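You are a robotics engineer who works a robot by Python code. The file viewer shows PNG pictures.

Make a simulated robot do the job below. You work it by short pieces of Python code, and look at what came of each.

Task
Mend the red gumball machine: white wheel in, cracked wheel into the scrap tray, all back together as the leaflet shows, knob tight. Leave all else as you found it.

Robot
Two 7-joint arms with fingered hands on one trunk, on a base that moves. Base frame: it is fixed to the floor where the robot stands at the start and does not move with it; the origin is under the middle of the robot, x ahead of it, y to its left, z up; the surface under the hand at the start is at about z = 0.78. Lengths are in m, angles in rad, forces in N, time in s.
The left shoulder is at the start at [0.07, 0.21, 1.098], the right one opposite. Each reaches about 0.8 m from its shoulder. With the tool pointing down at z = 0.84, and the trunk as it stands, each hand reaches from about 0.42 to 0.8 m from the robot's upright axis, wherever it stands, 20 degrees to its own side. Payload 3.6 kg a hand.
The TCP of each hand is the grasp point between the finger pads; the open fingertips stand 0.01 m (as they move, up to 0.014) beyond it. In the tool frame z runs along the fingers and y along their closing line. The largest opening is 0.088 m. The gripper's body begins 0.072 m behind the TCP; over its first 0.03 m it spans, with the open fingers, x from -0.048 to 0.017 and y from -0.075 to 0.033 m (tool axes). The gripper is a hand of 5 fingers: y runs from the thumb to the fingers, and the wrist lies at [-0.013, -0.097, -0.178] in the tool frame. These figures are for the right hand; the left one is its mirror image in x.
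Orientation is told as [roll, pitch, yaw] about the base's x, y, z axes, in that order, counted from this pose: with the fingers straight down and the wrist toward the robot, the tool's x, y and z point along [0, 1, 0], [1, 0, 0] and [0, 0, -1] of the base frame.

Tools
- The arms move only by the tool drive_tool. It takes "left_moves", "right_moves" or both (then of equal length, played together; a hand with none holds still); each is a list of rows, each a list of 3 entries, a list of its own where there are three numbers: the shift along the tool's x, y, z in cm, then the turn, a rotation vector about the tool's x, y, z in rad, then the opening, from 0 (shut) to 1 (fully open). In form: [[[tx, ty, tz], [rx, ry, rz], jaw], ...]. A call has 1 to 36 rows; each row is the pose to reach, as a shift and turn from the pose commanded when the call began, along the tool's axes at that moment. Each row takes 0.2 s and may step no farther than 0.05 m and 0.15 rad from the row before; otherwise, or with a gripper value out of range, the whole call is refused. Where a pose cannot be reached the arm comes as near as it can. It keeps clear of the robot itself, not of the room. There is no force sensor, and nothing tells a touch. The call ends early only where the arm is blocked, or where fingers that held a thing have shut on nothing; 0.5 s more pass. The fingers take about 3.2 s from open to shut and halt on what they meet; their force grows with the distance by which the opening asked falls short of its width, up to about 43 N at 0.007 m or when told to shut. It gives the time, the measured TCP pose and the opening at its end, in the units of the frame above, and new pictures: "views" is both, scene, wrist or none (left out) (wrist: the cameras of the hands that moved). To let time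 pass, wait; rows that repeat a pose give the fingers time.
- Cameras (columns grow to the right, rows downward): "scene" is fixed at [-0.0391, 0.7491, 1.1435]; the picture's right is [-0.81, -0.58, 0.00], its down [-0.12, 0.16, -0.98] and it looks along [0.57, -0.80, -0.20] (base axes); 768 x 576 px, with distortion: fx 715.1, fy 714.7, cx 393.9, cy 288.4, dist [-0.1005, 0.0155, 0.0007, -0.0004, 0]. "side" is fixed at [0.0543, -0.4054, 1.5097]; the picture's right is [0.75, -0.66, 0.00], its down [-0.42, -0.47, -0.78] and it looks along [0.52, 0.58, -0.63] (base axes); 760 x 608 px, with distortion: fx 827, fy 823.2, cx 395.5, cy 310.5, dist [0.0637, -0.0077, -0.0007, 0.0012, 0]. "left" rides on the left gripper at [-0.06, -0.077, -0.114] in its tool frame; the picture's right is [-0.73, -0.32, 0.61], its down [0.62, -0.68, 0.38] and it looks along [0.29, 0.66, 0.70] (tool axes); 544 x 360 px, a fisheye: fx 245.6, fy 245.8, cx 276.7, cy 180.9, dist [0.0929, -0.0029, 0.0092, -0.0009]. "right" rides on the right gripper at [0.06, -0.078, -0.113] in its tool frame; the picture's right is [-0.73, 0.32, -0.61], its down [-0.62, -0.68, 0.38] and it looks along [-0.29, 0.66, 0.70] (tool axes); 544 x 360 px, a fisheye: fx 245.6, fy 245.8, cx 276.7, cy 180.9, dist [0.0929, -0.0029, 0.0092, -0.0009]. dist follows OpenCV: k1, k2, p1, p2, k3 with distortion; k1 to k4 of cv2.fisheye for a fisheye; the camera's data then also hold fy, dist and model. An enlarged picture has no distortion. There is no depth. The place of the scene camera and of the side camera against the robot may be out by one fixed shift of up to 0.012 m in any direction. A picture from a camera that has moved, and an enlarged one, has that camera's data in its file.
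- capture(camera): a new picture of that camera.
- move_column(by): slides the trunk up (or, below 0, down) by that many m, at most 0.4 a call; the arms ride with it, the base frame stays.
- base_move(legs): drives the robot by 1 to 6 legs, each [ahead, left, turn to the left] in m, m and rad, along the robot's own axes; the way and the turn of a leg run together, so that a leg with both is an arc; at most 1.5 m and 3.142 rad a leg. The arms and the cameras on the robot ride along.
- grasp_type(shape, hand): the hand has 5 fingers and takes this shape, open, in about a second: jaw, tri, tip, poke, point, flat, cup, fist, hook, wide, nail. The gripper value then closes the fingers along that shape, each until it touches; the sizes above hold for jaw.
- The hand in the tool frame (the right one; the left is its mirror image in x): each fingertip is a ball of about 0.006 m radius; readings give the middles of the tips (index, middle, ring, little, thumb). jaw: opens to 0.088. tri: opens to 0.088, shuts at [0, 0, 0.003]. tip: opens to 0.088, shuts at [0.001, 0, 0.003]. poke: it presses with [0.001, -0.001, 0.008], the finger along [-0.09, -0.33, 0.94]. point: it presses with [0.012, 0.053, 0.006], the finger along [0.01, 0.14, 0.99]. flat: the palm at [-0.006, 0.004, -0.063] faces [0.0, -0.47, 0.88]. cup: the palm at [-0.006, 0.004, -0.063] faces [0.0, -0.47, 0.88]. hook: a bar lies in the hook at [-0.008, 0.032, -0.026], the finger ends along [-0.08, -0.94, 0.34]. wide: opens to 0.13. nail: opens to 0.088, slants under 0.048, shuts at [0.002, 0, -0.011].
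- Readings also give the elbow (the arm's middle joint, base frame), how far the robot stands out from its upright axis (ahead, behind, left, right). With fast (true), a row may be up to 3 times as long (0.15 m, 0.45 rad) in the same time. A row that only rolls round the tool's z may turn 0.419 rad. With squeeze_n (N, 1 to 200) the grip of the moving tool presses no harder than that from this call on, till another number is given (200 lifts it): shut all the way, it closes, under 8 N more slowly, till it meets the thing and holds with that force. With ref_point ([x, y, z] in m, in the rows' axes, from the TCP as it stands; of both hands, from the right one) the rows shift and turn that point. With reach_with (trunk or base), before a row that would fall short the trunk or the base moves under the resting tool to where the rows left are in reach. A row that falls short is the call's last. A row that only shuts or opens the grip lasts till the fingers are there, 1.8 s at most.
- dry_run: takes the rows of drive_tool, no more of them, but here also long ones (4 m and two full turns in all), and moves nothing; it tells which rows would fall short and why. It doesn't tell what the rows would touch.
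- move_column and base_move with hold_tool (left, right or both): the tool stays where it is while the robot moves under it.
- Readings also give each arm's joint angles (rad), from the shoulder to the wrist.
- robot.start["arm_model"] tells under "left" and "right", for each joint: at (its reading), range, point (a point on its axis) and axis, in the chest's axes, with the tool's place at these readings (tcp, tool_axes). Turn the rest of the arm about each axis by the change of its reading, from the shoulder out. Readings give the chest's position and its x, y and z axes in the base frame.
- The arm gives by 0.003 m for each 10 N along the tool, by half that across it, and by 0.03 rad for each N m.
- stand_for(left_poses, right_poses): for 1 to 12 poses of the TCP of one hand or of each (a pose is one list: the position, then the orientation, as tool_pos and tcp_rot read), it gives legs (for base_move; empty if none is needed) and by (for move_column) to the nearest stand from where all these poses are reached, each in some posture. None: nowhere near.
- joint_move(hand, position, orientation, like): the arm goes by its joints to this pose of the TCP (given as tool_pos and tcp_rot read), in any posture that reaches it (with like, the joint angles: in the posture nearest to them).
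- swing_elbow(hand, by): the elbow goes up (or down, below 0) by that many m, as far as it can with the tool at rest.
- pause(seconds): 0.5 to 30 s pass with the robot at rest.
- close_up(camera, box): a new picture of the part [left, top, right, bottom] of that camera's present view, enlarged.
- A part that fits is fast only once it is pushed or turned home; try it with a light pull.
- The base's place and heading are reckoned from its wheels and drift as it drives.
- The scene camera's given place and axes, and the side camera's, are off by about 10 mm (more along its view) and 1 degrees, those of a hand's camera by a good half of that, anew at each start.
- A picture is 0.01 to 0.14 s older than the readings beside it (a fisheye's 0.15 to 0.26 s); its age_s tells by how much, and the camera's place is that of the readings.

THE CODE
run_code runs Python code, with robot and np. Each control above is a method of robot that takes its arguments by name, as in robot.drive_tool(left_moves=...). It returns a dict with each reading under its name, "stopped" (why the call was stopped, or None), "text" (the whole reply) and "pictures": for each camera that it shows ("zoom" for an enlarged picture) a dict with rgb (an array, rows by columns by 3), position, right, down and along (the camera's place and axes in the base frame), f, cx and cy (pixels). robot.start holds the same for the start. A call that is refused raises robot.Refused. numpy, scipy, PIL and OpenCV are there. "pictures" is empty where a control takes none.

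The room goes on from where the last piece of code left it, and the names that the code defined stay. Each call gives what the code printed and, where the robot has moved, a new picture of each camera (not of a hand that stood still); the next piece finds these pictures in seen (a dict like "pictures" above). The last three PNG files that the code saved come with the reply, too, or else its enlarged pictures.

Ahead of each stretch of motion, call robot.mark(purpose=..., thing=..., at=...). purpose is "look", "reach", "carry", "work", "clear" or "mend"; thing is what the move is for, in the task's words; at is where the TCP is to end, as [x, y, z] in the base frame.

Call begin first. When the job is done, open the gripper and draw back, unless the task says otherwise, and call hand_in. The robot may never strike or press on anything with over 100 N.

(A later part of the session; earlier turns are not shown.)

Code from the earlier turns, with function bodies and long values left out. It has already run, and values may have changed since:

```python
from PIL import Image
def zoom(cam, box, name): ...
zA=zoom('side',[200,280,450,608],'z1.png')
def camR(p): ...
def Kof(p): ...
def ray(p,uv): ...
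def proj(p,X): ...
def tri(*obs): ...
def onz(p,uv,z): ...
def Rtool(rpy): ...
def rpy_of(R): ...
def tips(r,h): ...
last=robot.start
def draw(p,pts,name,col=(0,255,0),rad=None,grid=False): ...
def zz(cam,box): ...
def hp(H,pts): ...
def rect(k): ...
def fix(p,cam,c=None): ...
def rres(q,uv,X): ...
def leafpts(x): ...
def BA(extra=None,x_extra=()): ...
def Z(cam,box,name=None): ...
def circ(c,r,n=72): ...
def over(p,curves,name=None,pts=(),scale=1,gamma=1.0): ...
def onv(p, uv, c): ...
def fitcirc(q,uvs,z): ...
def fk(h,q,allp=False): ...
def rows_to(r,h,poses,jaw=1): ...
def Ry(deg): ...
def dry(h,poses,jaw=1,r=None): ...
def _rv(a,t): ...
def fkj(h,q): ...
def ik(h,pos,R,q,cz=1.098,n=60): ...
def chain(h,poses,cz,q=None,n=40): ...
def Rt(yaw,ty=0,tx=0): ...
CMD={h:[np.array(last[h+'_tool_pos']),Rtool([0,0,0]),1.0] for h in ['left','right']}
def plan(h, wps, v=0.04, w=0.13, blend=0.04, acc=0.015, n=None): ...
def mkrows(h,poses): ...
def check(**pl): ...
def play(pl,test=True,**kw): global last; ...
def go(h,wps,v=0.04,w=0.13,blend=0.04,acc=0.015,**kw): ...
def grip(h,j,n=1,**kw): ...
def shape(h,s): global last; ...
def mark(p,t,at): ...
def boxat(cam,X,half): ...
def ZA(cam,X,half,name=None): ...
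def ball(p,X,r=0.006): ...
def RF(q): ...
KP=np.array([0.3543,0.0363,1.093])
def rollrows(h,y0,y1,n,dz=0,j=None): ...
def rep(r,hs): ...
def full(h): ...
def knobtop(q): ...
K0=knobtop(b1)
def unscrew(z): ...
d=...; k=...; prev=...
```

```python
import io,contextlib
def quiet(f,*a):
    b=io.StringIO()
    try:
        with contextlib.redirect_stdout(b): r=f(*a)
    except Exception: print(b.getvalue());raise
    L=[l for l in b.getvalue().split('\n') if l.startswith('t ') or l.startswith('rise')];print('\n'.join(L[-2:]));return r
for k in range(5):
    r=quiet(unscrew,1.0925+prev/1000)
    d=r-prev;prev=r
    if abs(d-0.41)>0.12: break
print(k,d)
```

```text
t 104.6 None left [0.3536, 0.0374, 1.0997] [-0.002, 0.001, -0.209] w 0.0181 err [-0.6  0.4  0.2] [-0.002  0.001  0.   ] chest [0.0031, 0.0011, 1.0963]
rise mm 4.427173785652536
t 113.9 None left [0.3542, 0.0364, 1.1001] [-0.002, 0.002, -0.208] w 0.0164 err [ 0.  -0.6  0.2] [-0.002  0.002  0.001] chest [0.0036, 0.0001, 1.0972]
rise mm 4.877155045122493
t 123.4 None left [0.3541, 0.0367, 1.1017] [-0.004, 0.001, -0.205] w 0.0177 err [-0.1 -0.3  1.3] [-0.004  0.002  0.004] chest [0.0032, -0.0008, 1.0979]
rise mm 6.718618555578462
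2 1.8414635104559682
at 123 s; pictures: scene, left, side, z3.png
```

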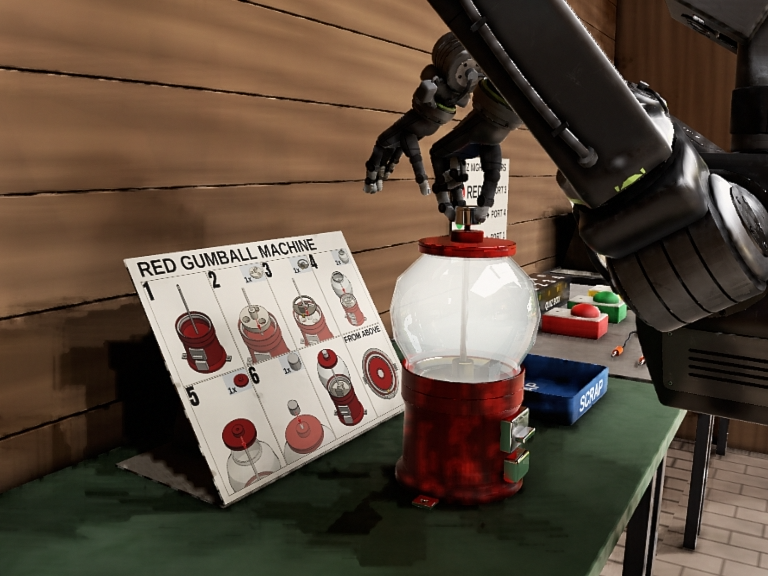

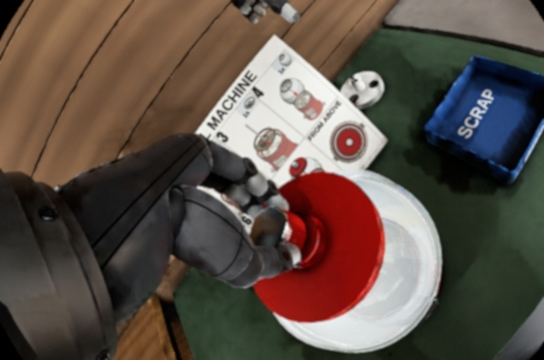

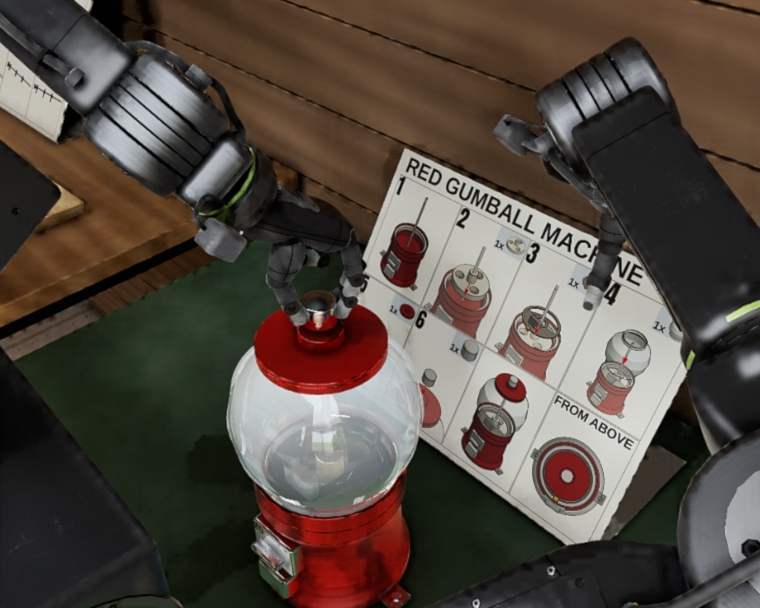

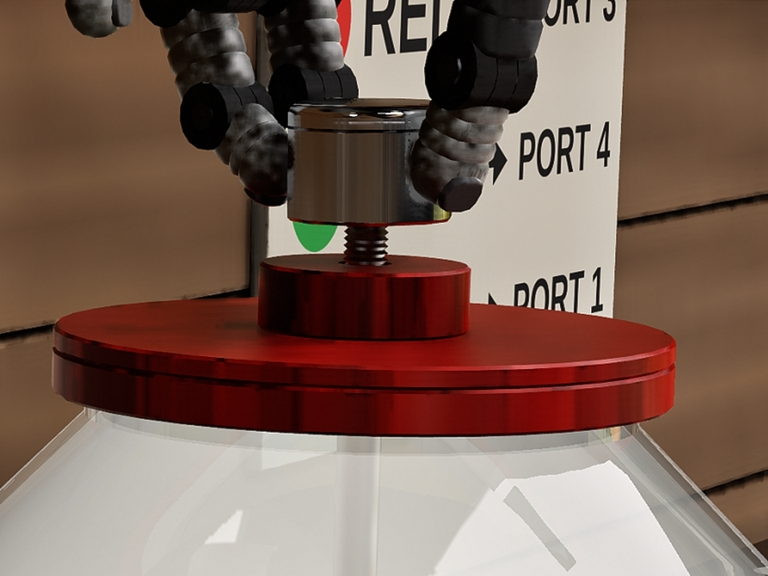

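```python
knobfree=dict(last)
f1=Z('left',[415,45,544,195]);f2=Z('scene',[510,345,620,435]);f3=Z('scene',[385,450,485,525])
for i,f in enumerate([f1,f2,f3]): over(f,[],'z%d.png'%(i+1),gamma=0.5)
kref=Z('left',[230,190,320,280])
```

```text
at 123 s; pictures: z1.png, z2.png, z3.png
```

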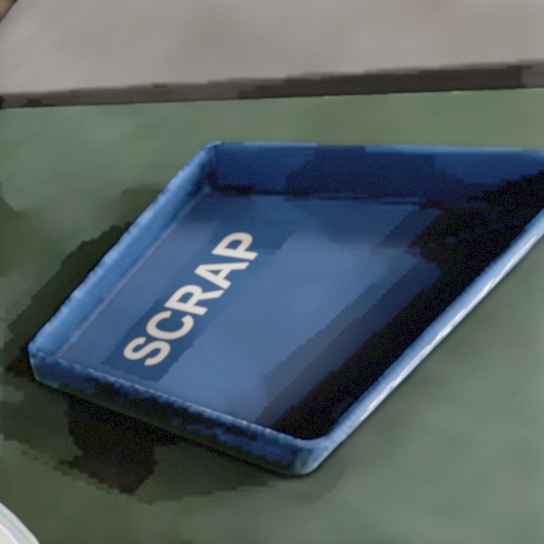

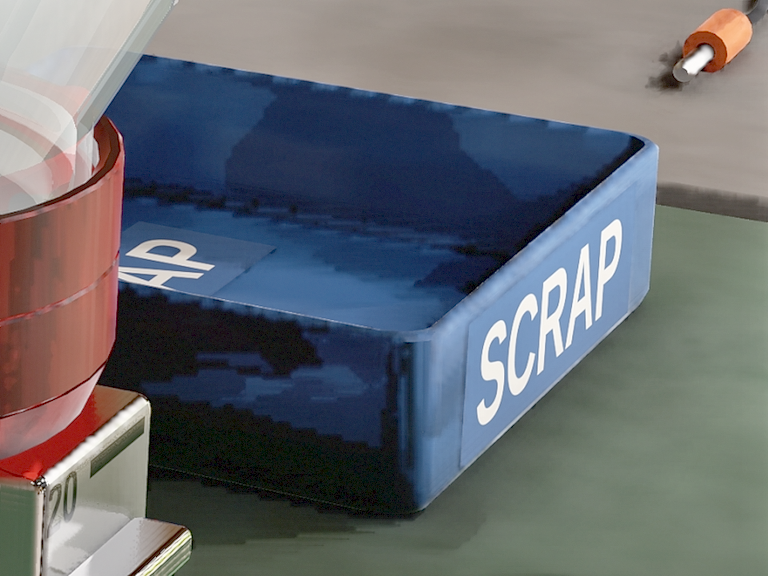

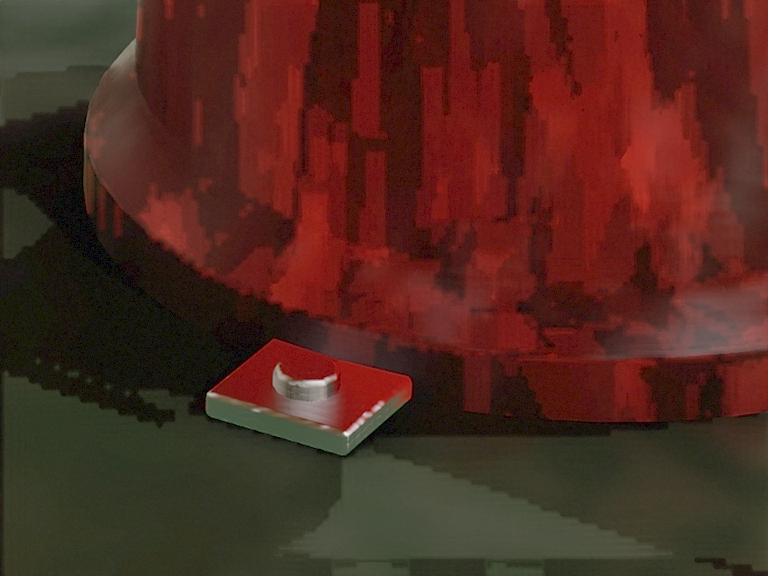

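```python
M=np.array([0.3541,0.0373])
for z in (0.774,0.777,0.78,0.783,0.786):
    P=[onz(f3,uv,z) for uv in [(640,422),(480,413),(760,413)]]
    print(z,[round(float(np.linalg.norm(p[:2]-M)),4) for p in P], onz(f3,(345,456),z), onz(f3,(207,414),z))
print('foot radius',onv(f3,(84,170),M))
print('tray foot',tri((f1,(300,476)),(f2,(410,514))),'top',tri((f1,(313,443)),(f2,(415,333))))
print('P letter',tri((f1,(258,257)),(f2,(160,287))))
qA=fix(zA,'side')
for z in (0.782,0.785,0.788,0.791):
    a=onz(qA,(511,584),z);b=onz(f3,(306,368),z);print(z,a,b,(a+b)/2,np.degrees(np.arctan2(-(b-a)[0],(b-a)[1])))
print([onz(f1,uv,0.822) for uv in [(313,443),(31,348),(213,143)]],onz(f2,(650,139),0.822))
```

```text
0.774 [0.0642, 0.0643, 0.0654] [0.3424 0.1218 0.774 ] [0.3662 0.1232 0.774 ]
0.777 [0.07, 0.0701, 0.0706] [0.3394 0.1267 0.777 ] [0.363  0.1281 0.777 ]
0.78 [0.0758, 0.0759, 0.0759] [0.3363 0.1316 0.78  ] [0.3598 0.133  0.78  ]
0.783 [0.0816, 0.0817, 0.0812] [0.3333 0.1365 0.783 ] [0.3566 0.1379 0.783 ]
0.786 [0.0874, 0.0875, 0.0867] [0.3303 0.1415 0.786 ] [0.3533 0.1428 0.786 ]
foot radius [-0.0784  0.7803]
tray foot (array([ 0.3048, -0.2012,  0.7826]), [0.0015, 0.0015]) top (array([ 0.3073, -0.202 ,  0.8255]), [0.0008, 0.0008])
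P letter (array([ 0.42  , -0.3364,  0.7777]), [0.009, 0.009])
0.782 [ 0.3646 -0.0488  0.782 ] [0.3538 0.1152 0.782 ] [0.3592 0.0332 0.782 ] 3.7740737450886286
0.785 [ 0.3633 -0.0502  0.785 ] [0.3506 0.1202 0.785 ] [0.3569 0.035  0.785 ] 4.265847974240351
0.788 [ 0.362  -0.0516  0.788 ] [0.3474 0.1253 0.788 ] [0.3547 0.0369 0.788 ] 4.720997683766263
0.791 [ 0.3607 -0.053   0.791 ] [0.3442 0.1304 0.791 ] [0.3525 0.0387 0.791 ] 5.143415819698445
[array([ 0.307, -0.204,  0.822]), array([ 0.4684, -0.1954,  0.822 ]), array([ 0.4766, -0.3886,  0.822 ])] [ 0.3214 -0.4037  0.822 ]
at 123 s; pictures: none, as the robot has not moved
```

```python
TZ=0.7815
KS=np.array([0.42,0.24,0.7937])
mark('carry','knob',KS)
p=CMD['left'][0]
go('left',[(p+[0,0,0.02],None,None,0.01),(p+[0,0,0.05],Ry(-15),None),([0.42,0.24,1.13],Ry(-35),None),(KS+[0,0,0.025],None,None),(KS,None,None,0.008)],blend=0.07)
full('left')
f1=ZA('scene',KS,0.04,'z1.png');f2=Z('scene',[410,195,530,275],'z2.png');f3=Z('side',[245,285,400,405],'z3.png')
```

```text
t 127.9 None left [0.4186, 0.2409, 0.7943] [0.001, -0.001, -0.614] w 0.0199 err [-1.4  0.9  0.6] [ 0.    -0.001 -0.003] chest [0.003, 0.0006, 1.0964]
NOTE ["left joints allow a turn about the tool's z of: [1.92, -1.571]"]
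 q [-1.004, 1.962, 0.431, 2.227, 0.757, -0.419, 0.86] elbow [0.1915, 0.4919, 1.1442] 
 tips [[-0.0073, 0.0152, 0.003], [0.0071, 0.0152, 0.0033], [0.021, -0.0035, -0.0551], [0.0309, -0.005, -0.0589], [-0.001, -0.0173, 0.0025]] [-0.0006, -0.001, 0.001]
at 128 s; pictures: scene, left, side, z1.png, z2.png, z3.png
```

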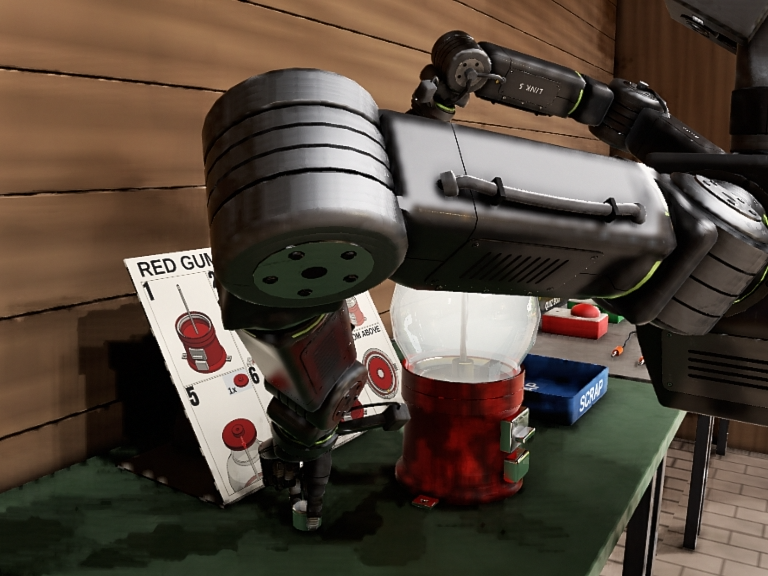

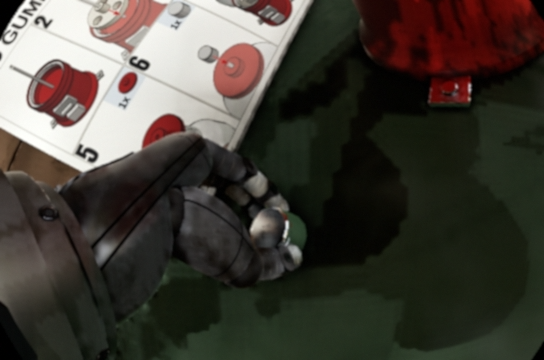

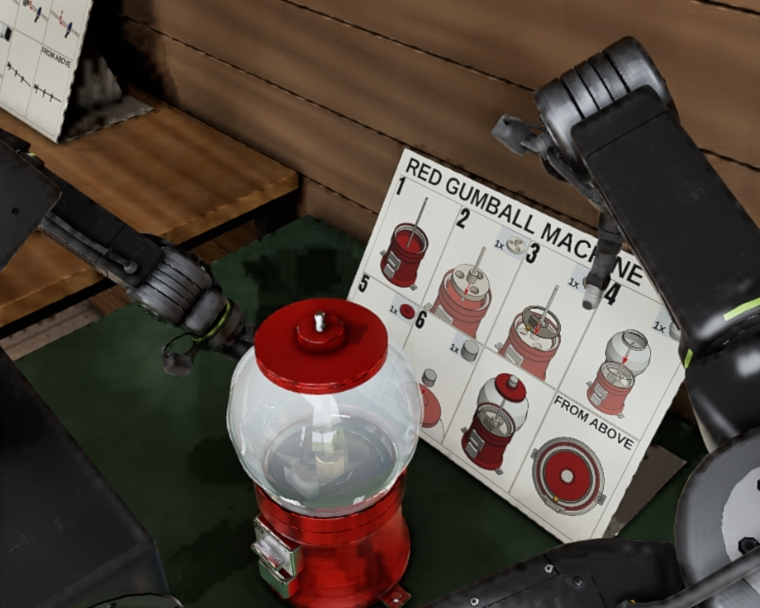

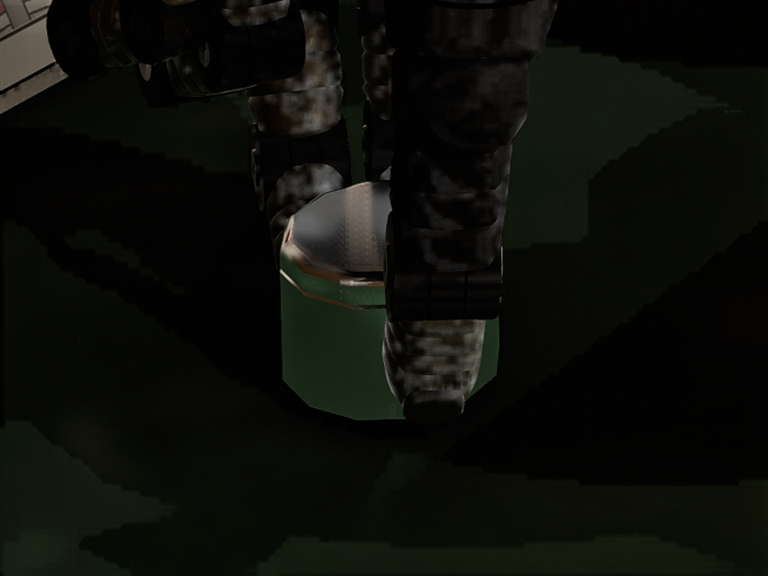

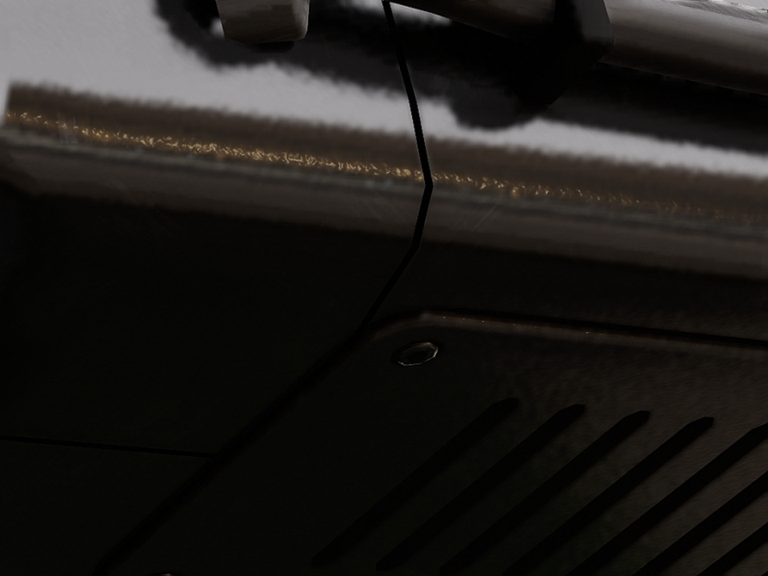

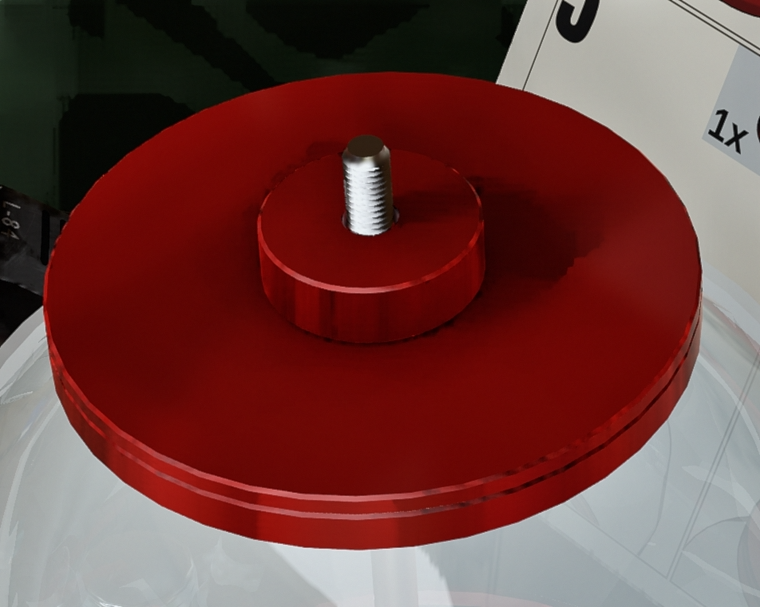

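```python
print('rod top',onv(f3,(366,146),M))
rodside=f3
mark('clear','knob',KS+[0,0,0.04])
grip('left',0.55)
LP=np.array([*M,1.0775])
mark('reach','lid',LP)
go('left',[(KS+[0,0,0.03],None,None,0.02),([0.41,0.23,1.14],Ry(-40),0.65),([*M,1.14],Ry(-45),0.65),(LP+[0,0,0.015],None,None),(LP,None,None,0.008)],blend=0.06)
full('left')
f1=ZA('scene',KS,0.04,'z1.png');f2=Z('scene',[410,195,530,275],'z2.png');f3=Z('side',[245,285,400,405],'z3.png')
```

```text
rod top [0.0001 1.096 ]
t 130.1 None left [0.4187, 0.241, 0.7944] [0.002, -0.001, -0.614] w 0.0488 err [-1.3  1.   0.7] [ 0.001 -0.002 -0.003] chest [0.0029, 0.0006, 1.0964]
NOTE ["left joints allow a turn about the tool's z of: [1.92, -1.571]"]
t 134.4 None left [0.3543, 0.0378, 1.0803] [-0.003, 0.0, -0.781] w 0.057 err [0.2 0.5 2.8] [-0.002  0.002  0.004] chest [0.0033, 0.0003, 1.0971]
NOTE ["left joints allow a turn about the tool's z of: [1.571, -0.524]"]
 q [-0.459, 2.461, 1.058, 2.328, 1.93, -0.756, 0.759] elbow [0.1948, 0.3828, 1.3187] 
 tips [[-0.0067, 0.0341, 0.0046], [0.0081, 0.0339, 0.0028], [0.0212, -0.0048, -0.0462], [0.0299, -0.0063, -0.052], [0.0004, -0.0352, 0.0027]] [-0.0006, -0.001, 0.001]
at 134 s; pictures: scene, left, side, z1.png, z2.png, z3.png
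```

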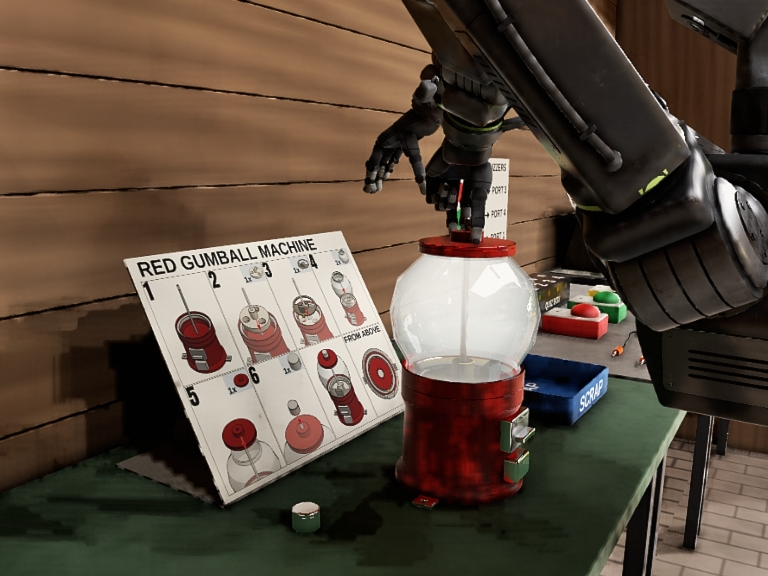

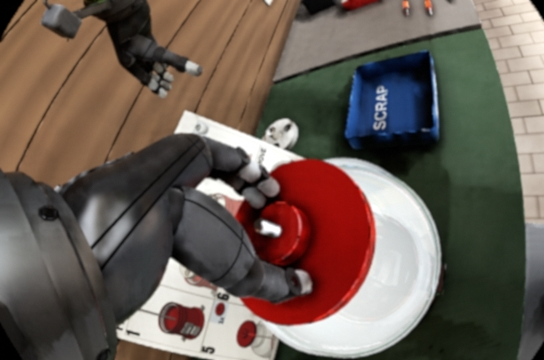

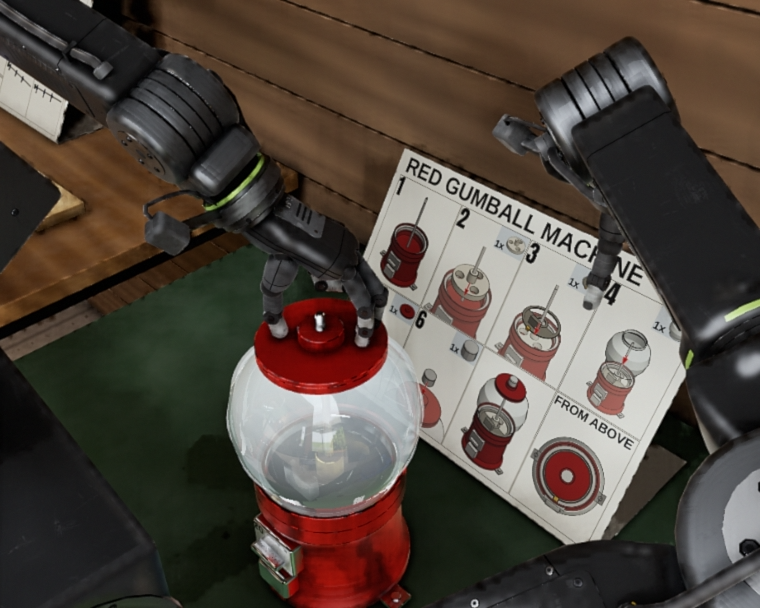

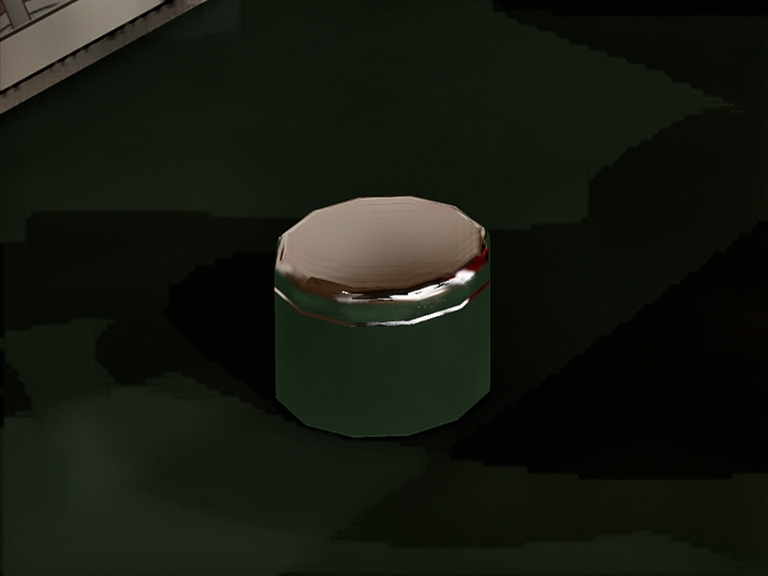

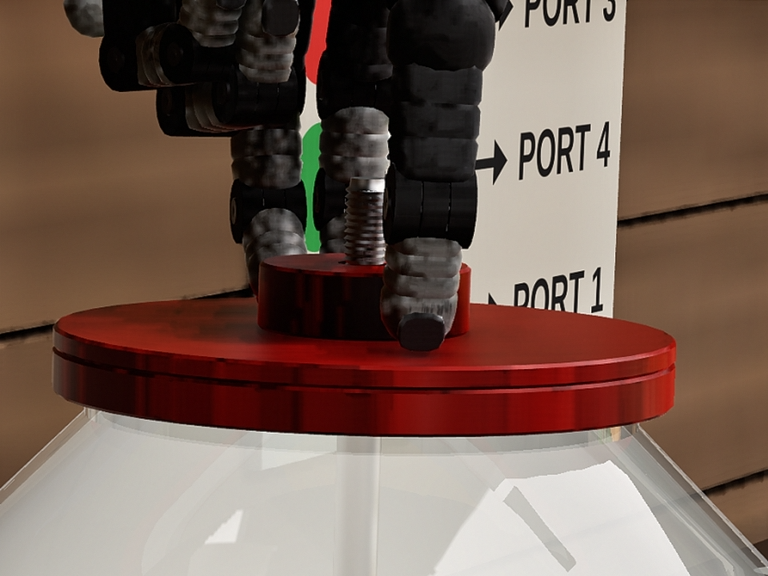

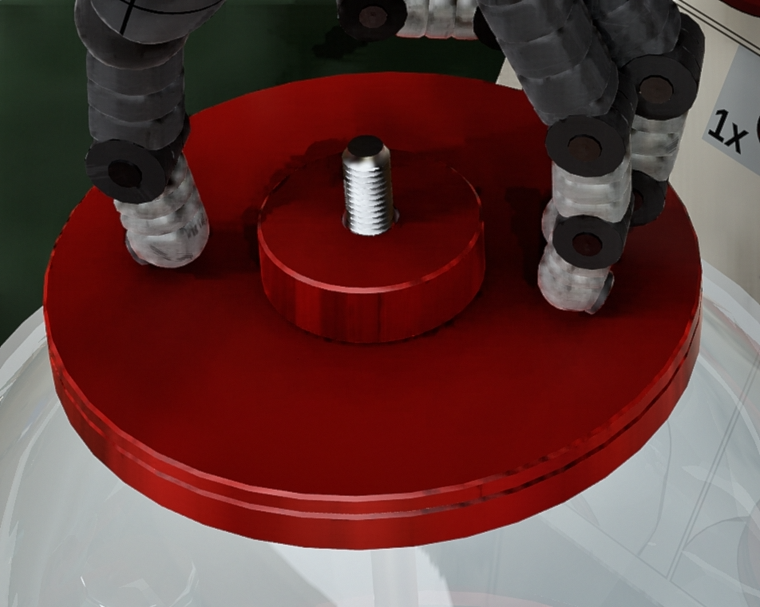

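```python
TZ=0.779
knobtab=f1;rodscene=f2
LP=np.array([*M,1.076])
play({'left':[(LP,Ry(-45),0.58)]},test=False)
grip('left',0.0,squeeze_n=25);full('left')
lidgrip=dict(last);lref=Z('left',[230,140,400,330])
mark('carry','lid',[0.28,0.34,0.80])
go('left',[(LP+[0,0,0.06],None,None)],v=0.012)
full('left')
f1=Z('left',[230,140,400,330],'z1.png');f2=Z('scene',[400,160,540,275],'z2.png');f3=Z('side',[235,255,410,405],'z3.png')
```

```text
t 135.1 None left [0.3528, 0.0378, 1.0782] [-0.004, 0.001, -0.781] w 0.0371 err [-1.3  0.5  2.2] [-0.002  0.004  0.004] chest [0.0009, 0.0014, 1.0973]
NOTE ["left joints allow a turn about the tool's z of: [1.571, -0.524]"]
t 135.9 None left [0.3533, 0.0388, 1.079] [-0.004, 0.001, -0.781] w 0.0269 err [-0.8  1.5  3. ] [-0.002  0.004  0.004] chest [0.0013, 0.001, 1.0973]
NOTE ["left joints allow a turn about the tool's z of: [1.571, -0.524]"]
 q [-0.461, 2.459, 1.056, 2.328, 1.93, -0.756, 0.759] elbow [0.1942, 0.384, 1.3196] 
 tips [[-0.0073, 0.0206, 0.0028], [0.0082, 0.0211, 0.0027], [0.0204, -0.0051, -0.0543], [0.0305, -0.0063, -0.0577], [-0.0003, -0.0193, 0.002]] [-0.0006, -0.001, 0.001]
t 137.6 None left [0.3532, 0.0369, 1.1366] [-0.004, 0.001, -0.78] w 0.026 err [-0.9 -0.4  0.6] [-0.002  0.004  0.005] chest [0.0035, -0.0015, 1.0962]
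NOTE ["left joints allow a turn about the tool's z of: [1.396, -0.524]"]
 q [-0.417, 2.447, 1.159, 2.194, 2.129, -0.904, 0.614] elbow [0.1838, 0.3874, 1.3229] 
 tips [[-0.008, 0.0211, 0.003], [0.0071, 0.0194, 0.0023], [0.0206, -0.0031, -0.055], [0.0313, -0.005, -0.0587], [-0.0003, -0.0198, 0.0017]] [-0.0006, -0.001, 0.001]
at 138 s; pictures: scene, left, side, z1.png, z2.png, z3.png
```

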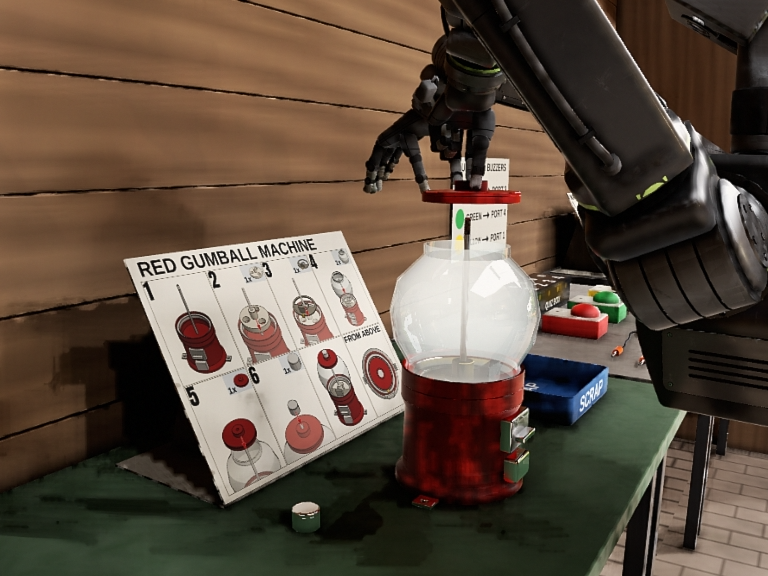

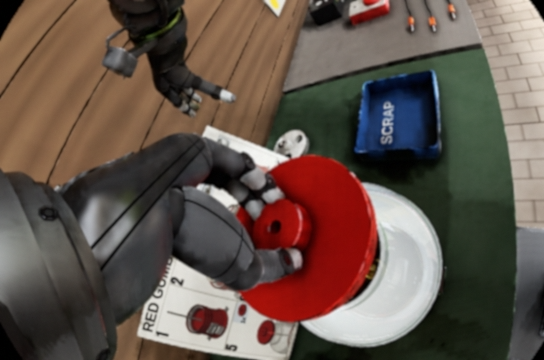

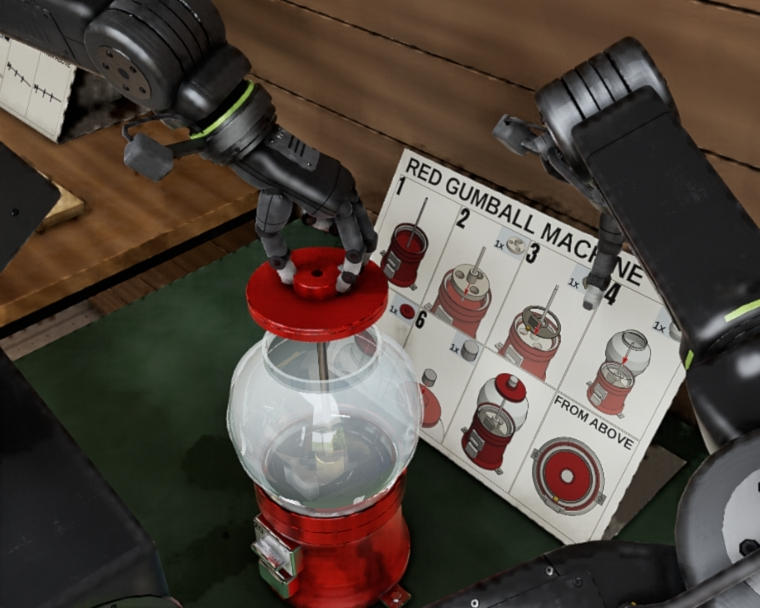

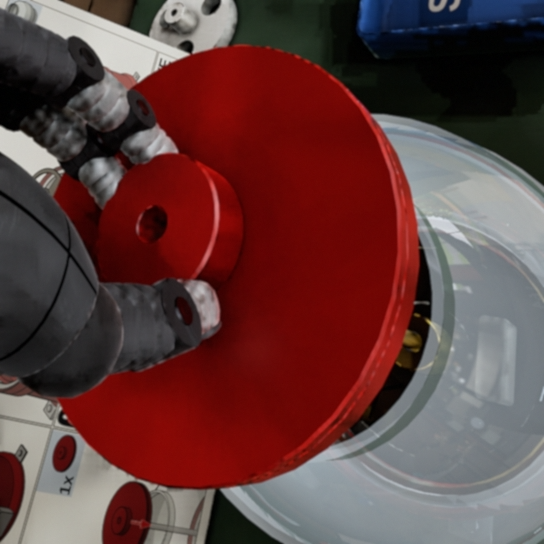

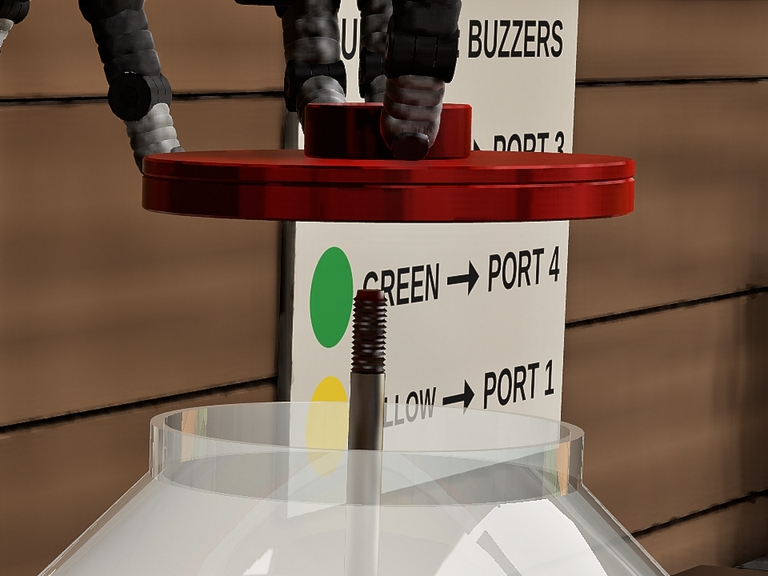

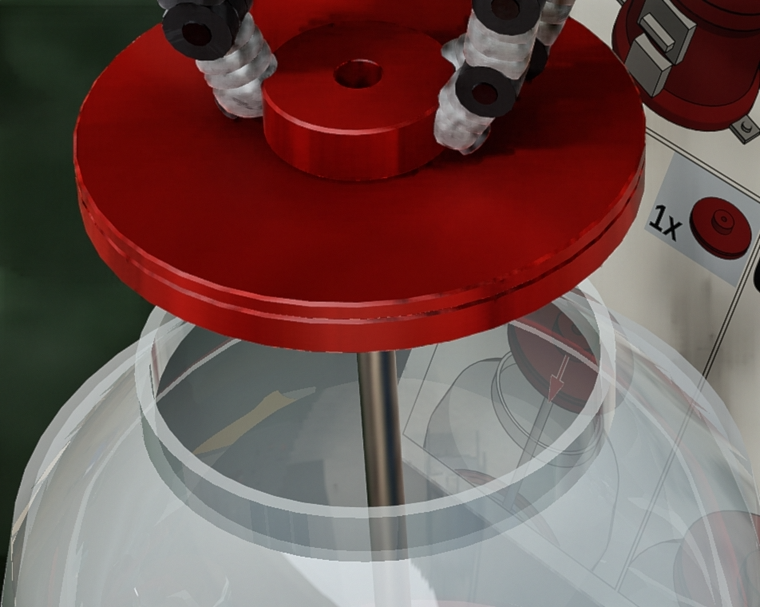

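```python
for n,uv in dict(lidbL=(143,207),lidbR=(634,213),lidtL=(143,157),bossT=(388,102),neckTL=(151,421),neckTR=(584,431),neckBL=(150,472),neckBR=(582,486),rodtop=(370,290)).items(): print(n,onv(f2,uv,M))
print('neck',fitcirc(f3,[(135,375),(165,450),(250,502),(370,520),(500,494),(590,425),(616,355),(585,282),(160,310)],1.0645))
neckscene=f2;neckside=f3;lidheld=dict(last);lref2=f1
LS=np.array([0.285,0.335,0.7995])
mark('carry','lid',LS)
go('left',[([0.31,0.30,1.145],Ry(-40),None),(LS+[0,0,0.10],Ry(-40),None),(LS+[0,0,0.02],None,None),(LS,None,None,0.008)],blend=0.08)
full('left')
f1=ZA('side',LS,0.07,'z1.png');f2=ZA('scene',LS,0.07,'z2.png')
```

```text
lidbL [-0.0528  1.1137]
lidbR [0.0586 1.1146]
lidtL [-0.0531  1.1251]
bossT [0.0024 1.1385]
neckTL [-0.0499  1.0644]
neckTR [0.0496 1.0647]
neckBL [-0.0499  1.0524]
neckBR [0.0497 1.052 ]
rodtop [-0.0003  1.0959]
neck (array([0.3536, 0.0362, 0.0494]), np.float64(0.0004916200457419223))
t 141.9 stopped in row 19 (left hand): the held thing left the tool; the commanded pose is now the measured one left [0.2839, 0.3364, 0.8071] [-0.004, 0.003, -0.699] w 0.0078 err [-1.1  1.4  7.6] [-0.001  0.005 -0.001] chest [0.0025, 0.0011, 1.0966]
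NOTE ["left joints allow a turn about the tool's z of: [0.0, 0.0]", 'stopped in row 19 (left hand): the held thing left the tool; the commanded pose is now the measured one']
Traceback (most recent call last):
  File "code29", line 6, in <module>
    go('left',[([0.31,0.30,1.145],Ry(-40),None),(LS+[0,0,0.10],Ry(-40),None),(LS+[0,0,0.02],None,None),(LS,None,None,0.008)],blend=0.08)
    ~~^^^^^^^^^^^^^^^^^^^^^^^^^^^^^^^^^^^^^^^^^^^^^^^^^^^^^^^^^^^^^^^^^^^^^^^^^^^^^^^^^^^^^^^^^^^^^^^^^^^^^^^^^^^^^^^^^^^^^^^^^^^^^^^^^^
  File "code14", line 46, in go
    def go(h,wps,v=0.04,w=0.13,blend=0.04,acc=0.015,**kw): return play({h:plan(h,wps,v,w,blend,acc)},**kw)
                                                                  ~~~~^^^^^^^^^^^^^^^^^^^^^^^^^^^^^^^^^^^^
  File "code14", line 44, in play
    if r['stopped']: raise RuntimeError('stopped: '+str(r['stopped']))
                     ^^^^^^^^^^^^^^^^^^^^^^^^^^^^^^^^^^^^^^^^^^^^^^^^^
RuntimeError: stopped: stopped in row 19 (left hand): the held thing left the tool; the commanded pose is now the measured one
at 142 s; pictures: scene, left, side
```

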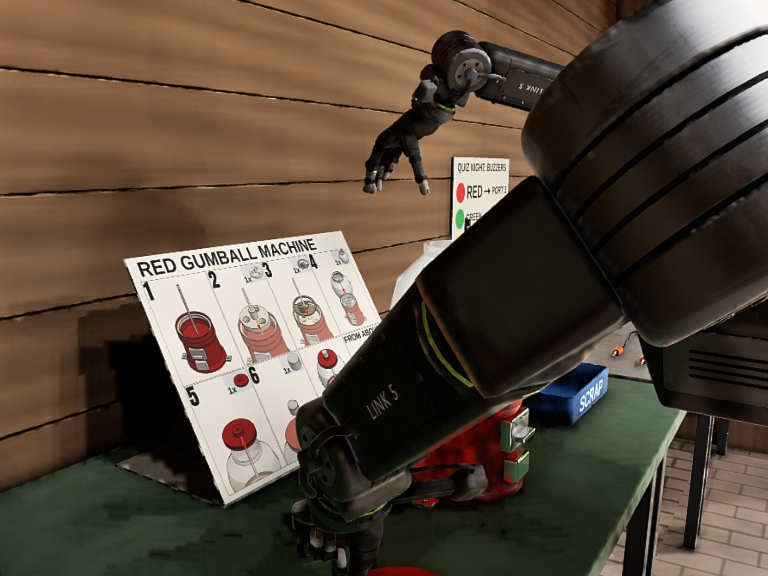

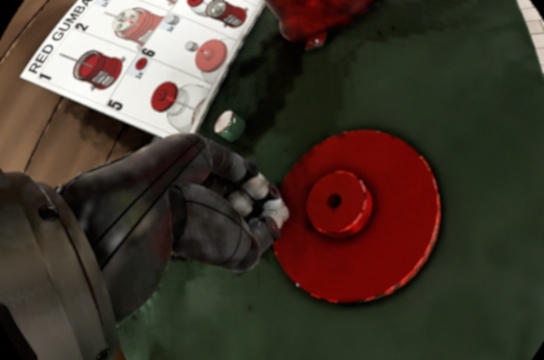

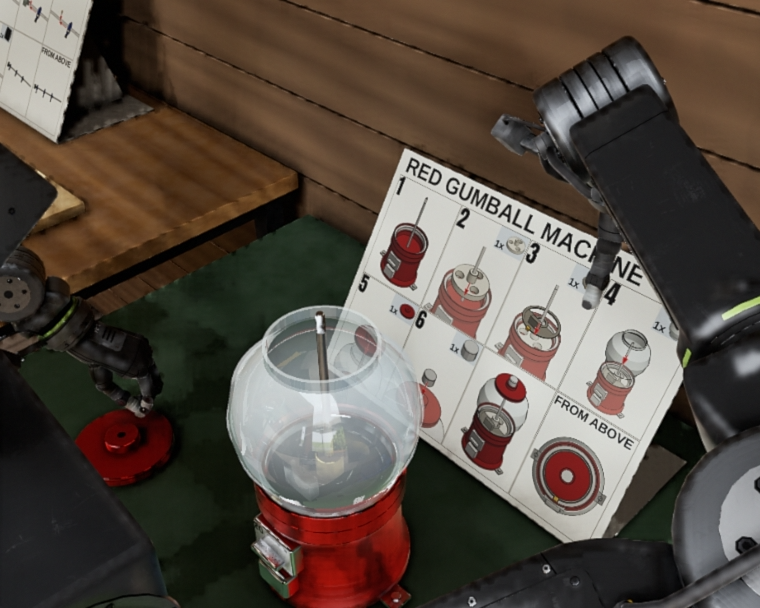

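```python
last=robot.capture(camera='left');print(last['text'][:600])
def side_by(ims,name):
    H=max(i.shape[0] for i in ims);Image.fromarray(np.hstack([np.pad(i,((0,H-i.shape[0]),(0,0),(0,0))) for i in ims])).save(name)
side_by([lref['rgb'],lref2['rgb']],'z1.png')
g1=Z('left',[260,120,450,310],'z2.png');g2=Z('side',[60,380,190,500],'z3.png')
```

```text
taken
at 142 s; pictures: z1.png, z2.png, z3.png
```

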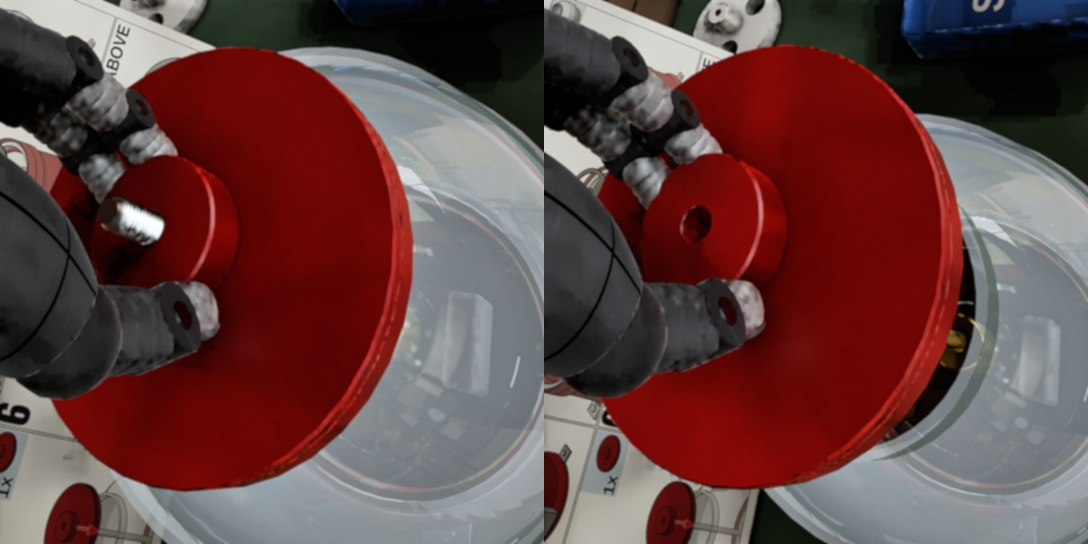

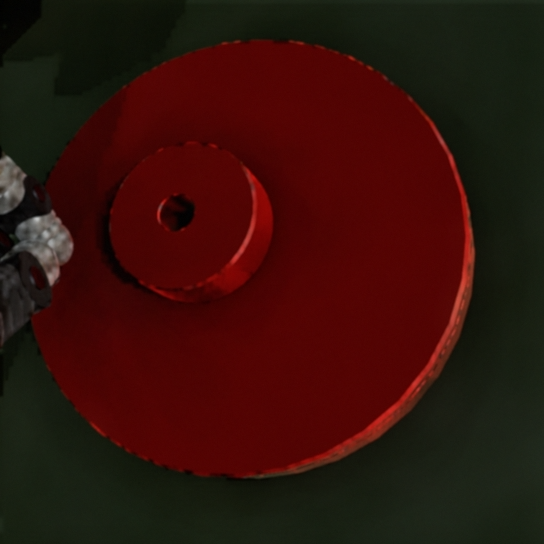

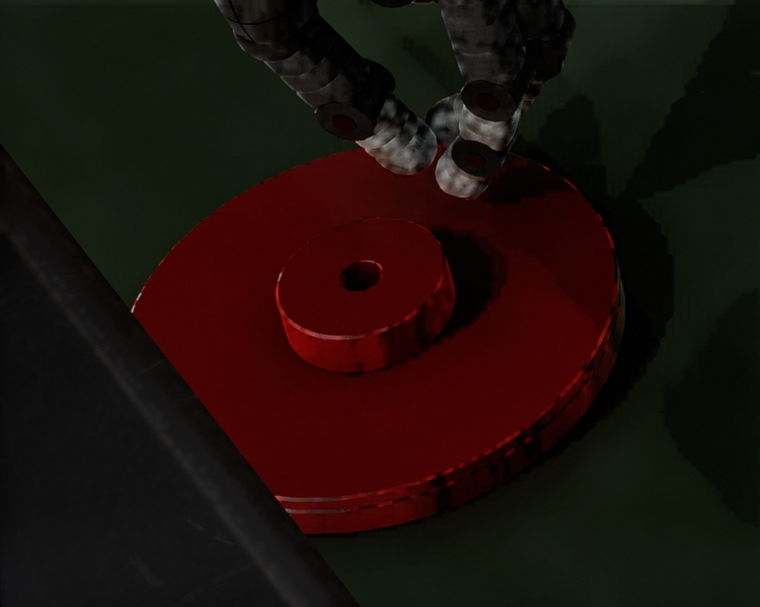

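```python
print('lid hole',tri((g1,(176,212)),(g2,(362,276))))
def play(pl,test=True,**kw):
    global last
    if test and not check(**pl): raise RuntimeError('not in reach')
    r=robot.drive_tool(**{h+'_moves':mkrows(h,p) for h,p in pl.items()},**kw);last=r
    for h,p in pl.items(): CMD[h]=list(p[-1])
    rep(r,pl.keys())
    extra=[l for l in r['text'].split('\n') if not any(l.startswith(k) for k in ['time_s','left_','right_','trunk travel','robot x','stands out','chest','left joints allow','right joints allow'])]
    if extra: print('NOTE',extra)
    if r['stopped']:
        for h in pl: CMD[h][0]=np.array(r[h+'_tool_pos']);CMD[h][1]=Rtool(r[h+'_tcp_rot'])
        raise RuntimeError('stopped: '+str(r['stopped']))
    return r
CMD['left']=[np.array([0.2839,0.3364,0.8071]),Rtool([-0.004,0.003,-0.699]),0.1]
mark('reach','globe',[*M,1.056])
go('left',[([0.286,0.338,0.84],Ry(-40),0.1,0.02),([0.31,0.29,1.13],Ry(-45),0.7),([*M,1.15],Ry(-55),1.0),([*M,1.11],Ry(-55),1.0,0.02)],blend=0.07)
shape('left','wide');full('left')
f1=ZA('side',[*M,1.10],0.1,'z1.png');f2=Z('left',[230,140,420,330],'z2.png')
```

```text
lid hole (array([0.2564, 0.3072, 0.8029]), [0.0003, 0.0003])
t 146.6 None left [0.3524, 0.0357, 1.1098] [0.0, -0.001, -0.959] w 0.0851 err [-1.7 -1.6 -0.2] [-0.001 -0.001  0.001] chest [0.0029, -0.0011, 1.097]
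t 147.5 None left [0.3525, 0.0357, 1.1099] [0.0, -0.003, -0.959] w 0.1203 err [-1.6 -1.6 -0.1] [-0.002 -0.002  0.001] chest [0.0028, -0.0011, 1.097]
 q [-0.405, 2.447, 1.042, 2.238, 2.213, -0.756, 0.363] elbow [0.185, 0.3888, 1.3209] 
 tips [[-0.0047, 0.0712, -0.0102], [0.0093, 0.0699, -0.0114], [0.0237, 0.0652, -0.0105], [0.0386, 0.0579, -0.0237], [-0.0003, -0.0697, -0.0123]] [-0.0006, -0.001, 0.001]
at 148 s; pictures: scene, left, side, z1.png, z2.png
```

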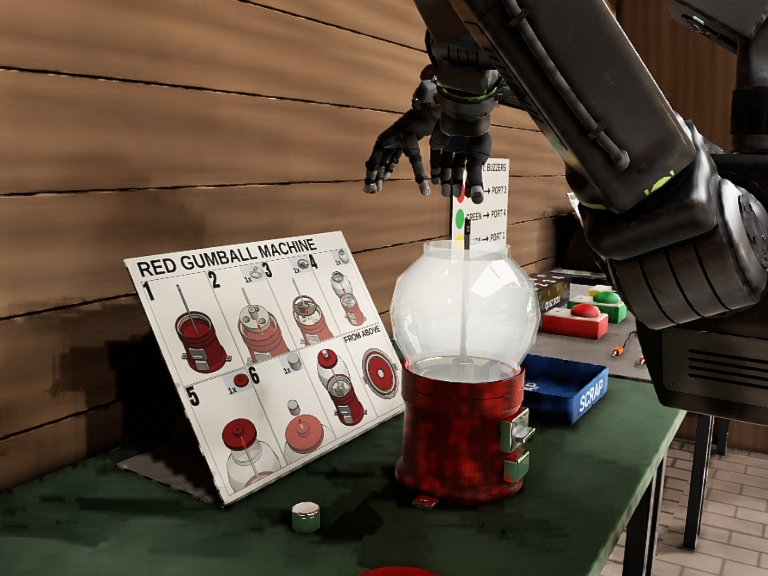

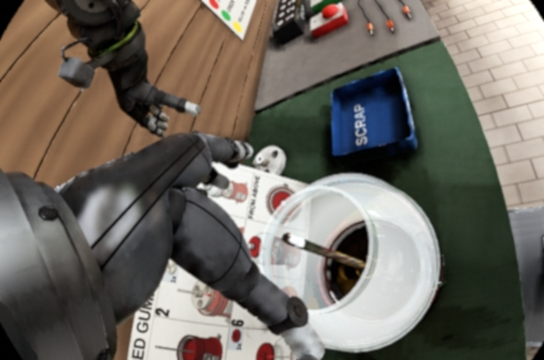

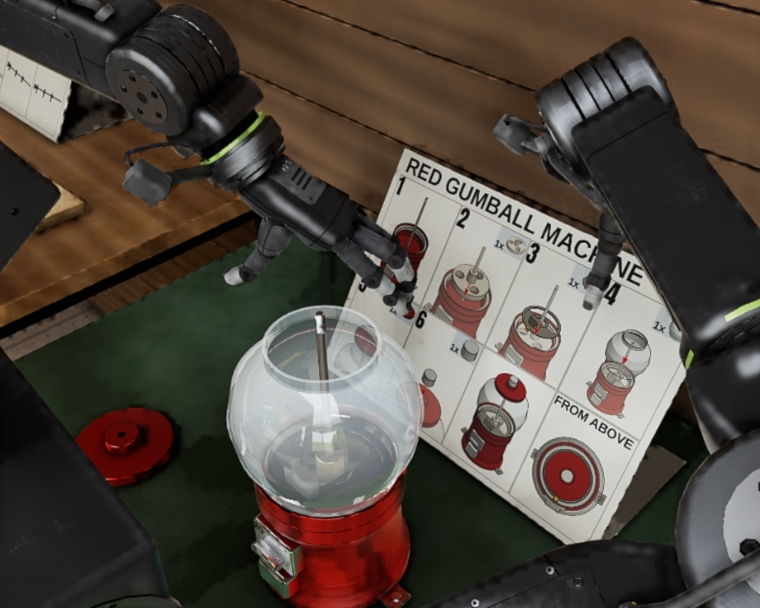

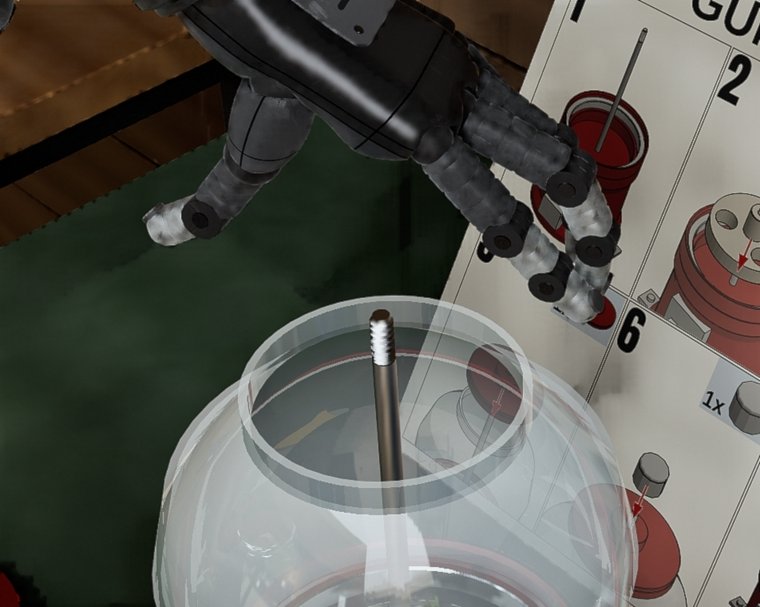

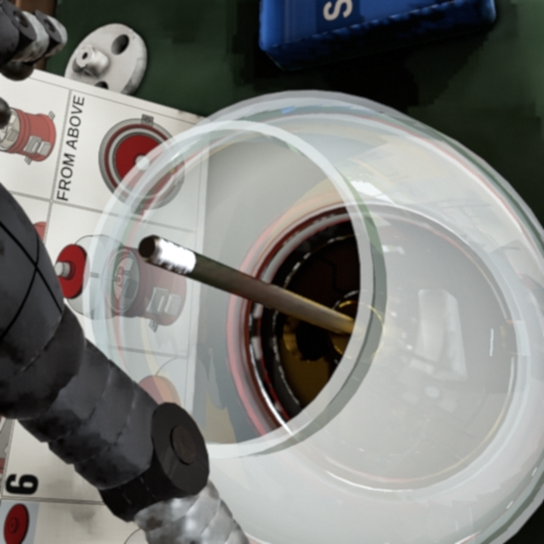

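```python
RG_=Ry(-55)
GP=np.array([*M,1.0515])-0.005*RG_[:,0]
mark('reach','globe',GP)
go('left',[(GP,RG_,0.93)],v=0.015);full('left')
grip('left',0.0,squeeze_n=12);full('left')
GB=[200,130,420,360]
h0=Z('left',GB,'z2.png');hs0=ZA('side',[*M,1.07],0.075,'z1.png');hc0=Z('scene',[400,180,540,285],'z3.png')
globegrip=dict(last)
```

```text
t 149.3 None left [0.3494, 0.0326, 1.0527] [0.0, -0.003, -0.959] w 0.1203 err [-0.6 -1.8  1.2] [-0.002 -0.002  0.001] chest [0.0029, -0.0011, 1.0968]
 q [-0.525, 2.449, 1.021, 2.361, 1.92, -0.654, 0.585] elbow [0.2141, 0.3906, 1.3076] 
 tips [[-0.0046, 0.0646, -0.0084], [0.0093, 0.0655, -0.007], [0.0229, 0.0675, -0.0107], [0.0366, 0.062, -0.0282], [-0.0003, -0.0657, -0.0076]] [-0.0006, -0.001, 0.001]
t 150.9 None left [0.3498, 0.0339, 1.0531] [0.0, -0.007, -0.958] w 0.0955 err [-0.2 -0.5  1.6] [-0.006 -0.004  0.002] chest [0.0026, -0.001, 1.0968]
 q [-0.525, 2.445, 1.023, 2.361, 1.922, -0.653, 0.581] elbow [0.21, 0.3853, 1.3054] 
 tips [[-0.0053, 0.0543, 0.0002], [0.0086, 0.054, 0.0011], [0.0225, 0.0511, -0.0009], [0.036, 0.0452, -0.0154], [-0.0003, -0.0558, -0.0019]] [-0.0006, -0.001, 0.001]
at 151 s; pictures: scene, left, side, z2.png, z1.png, z3.png
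```

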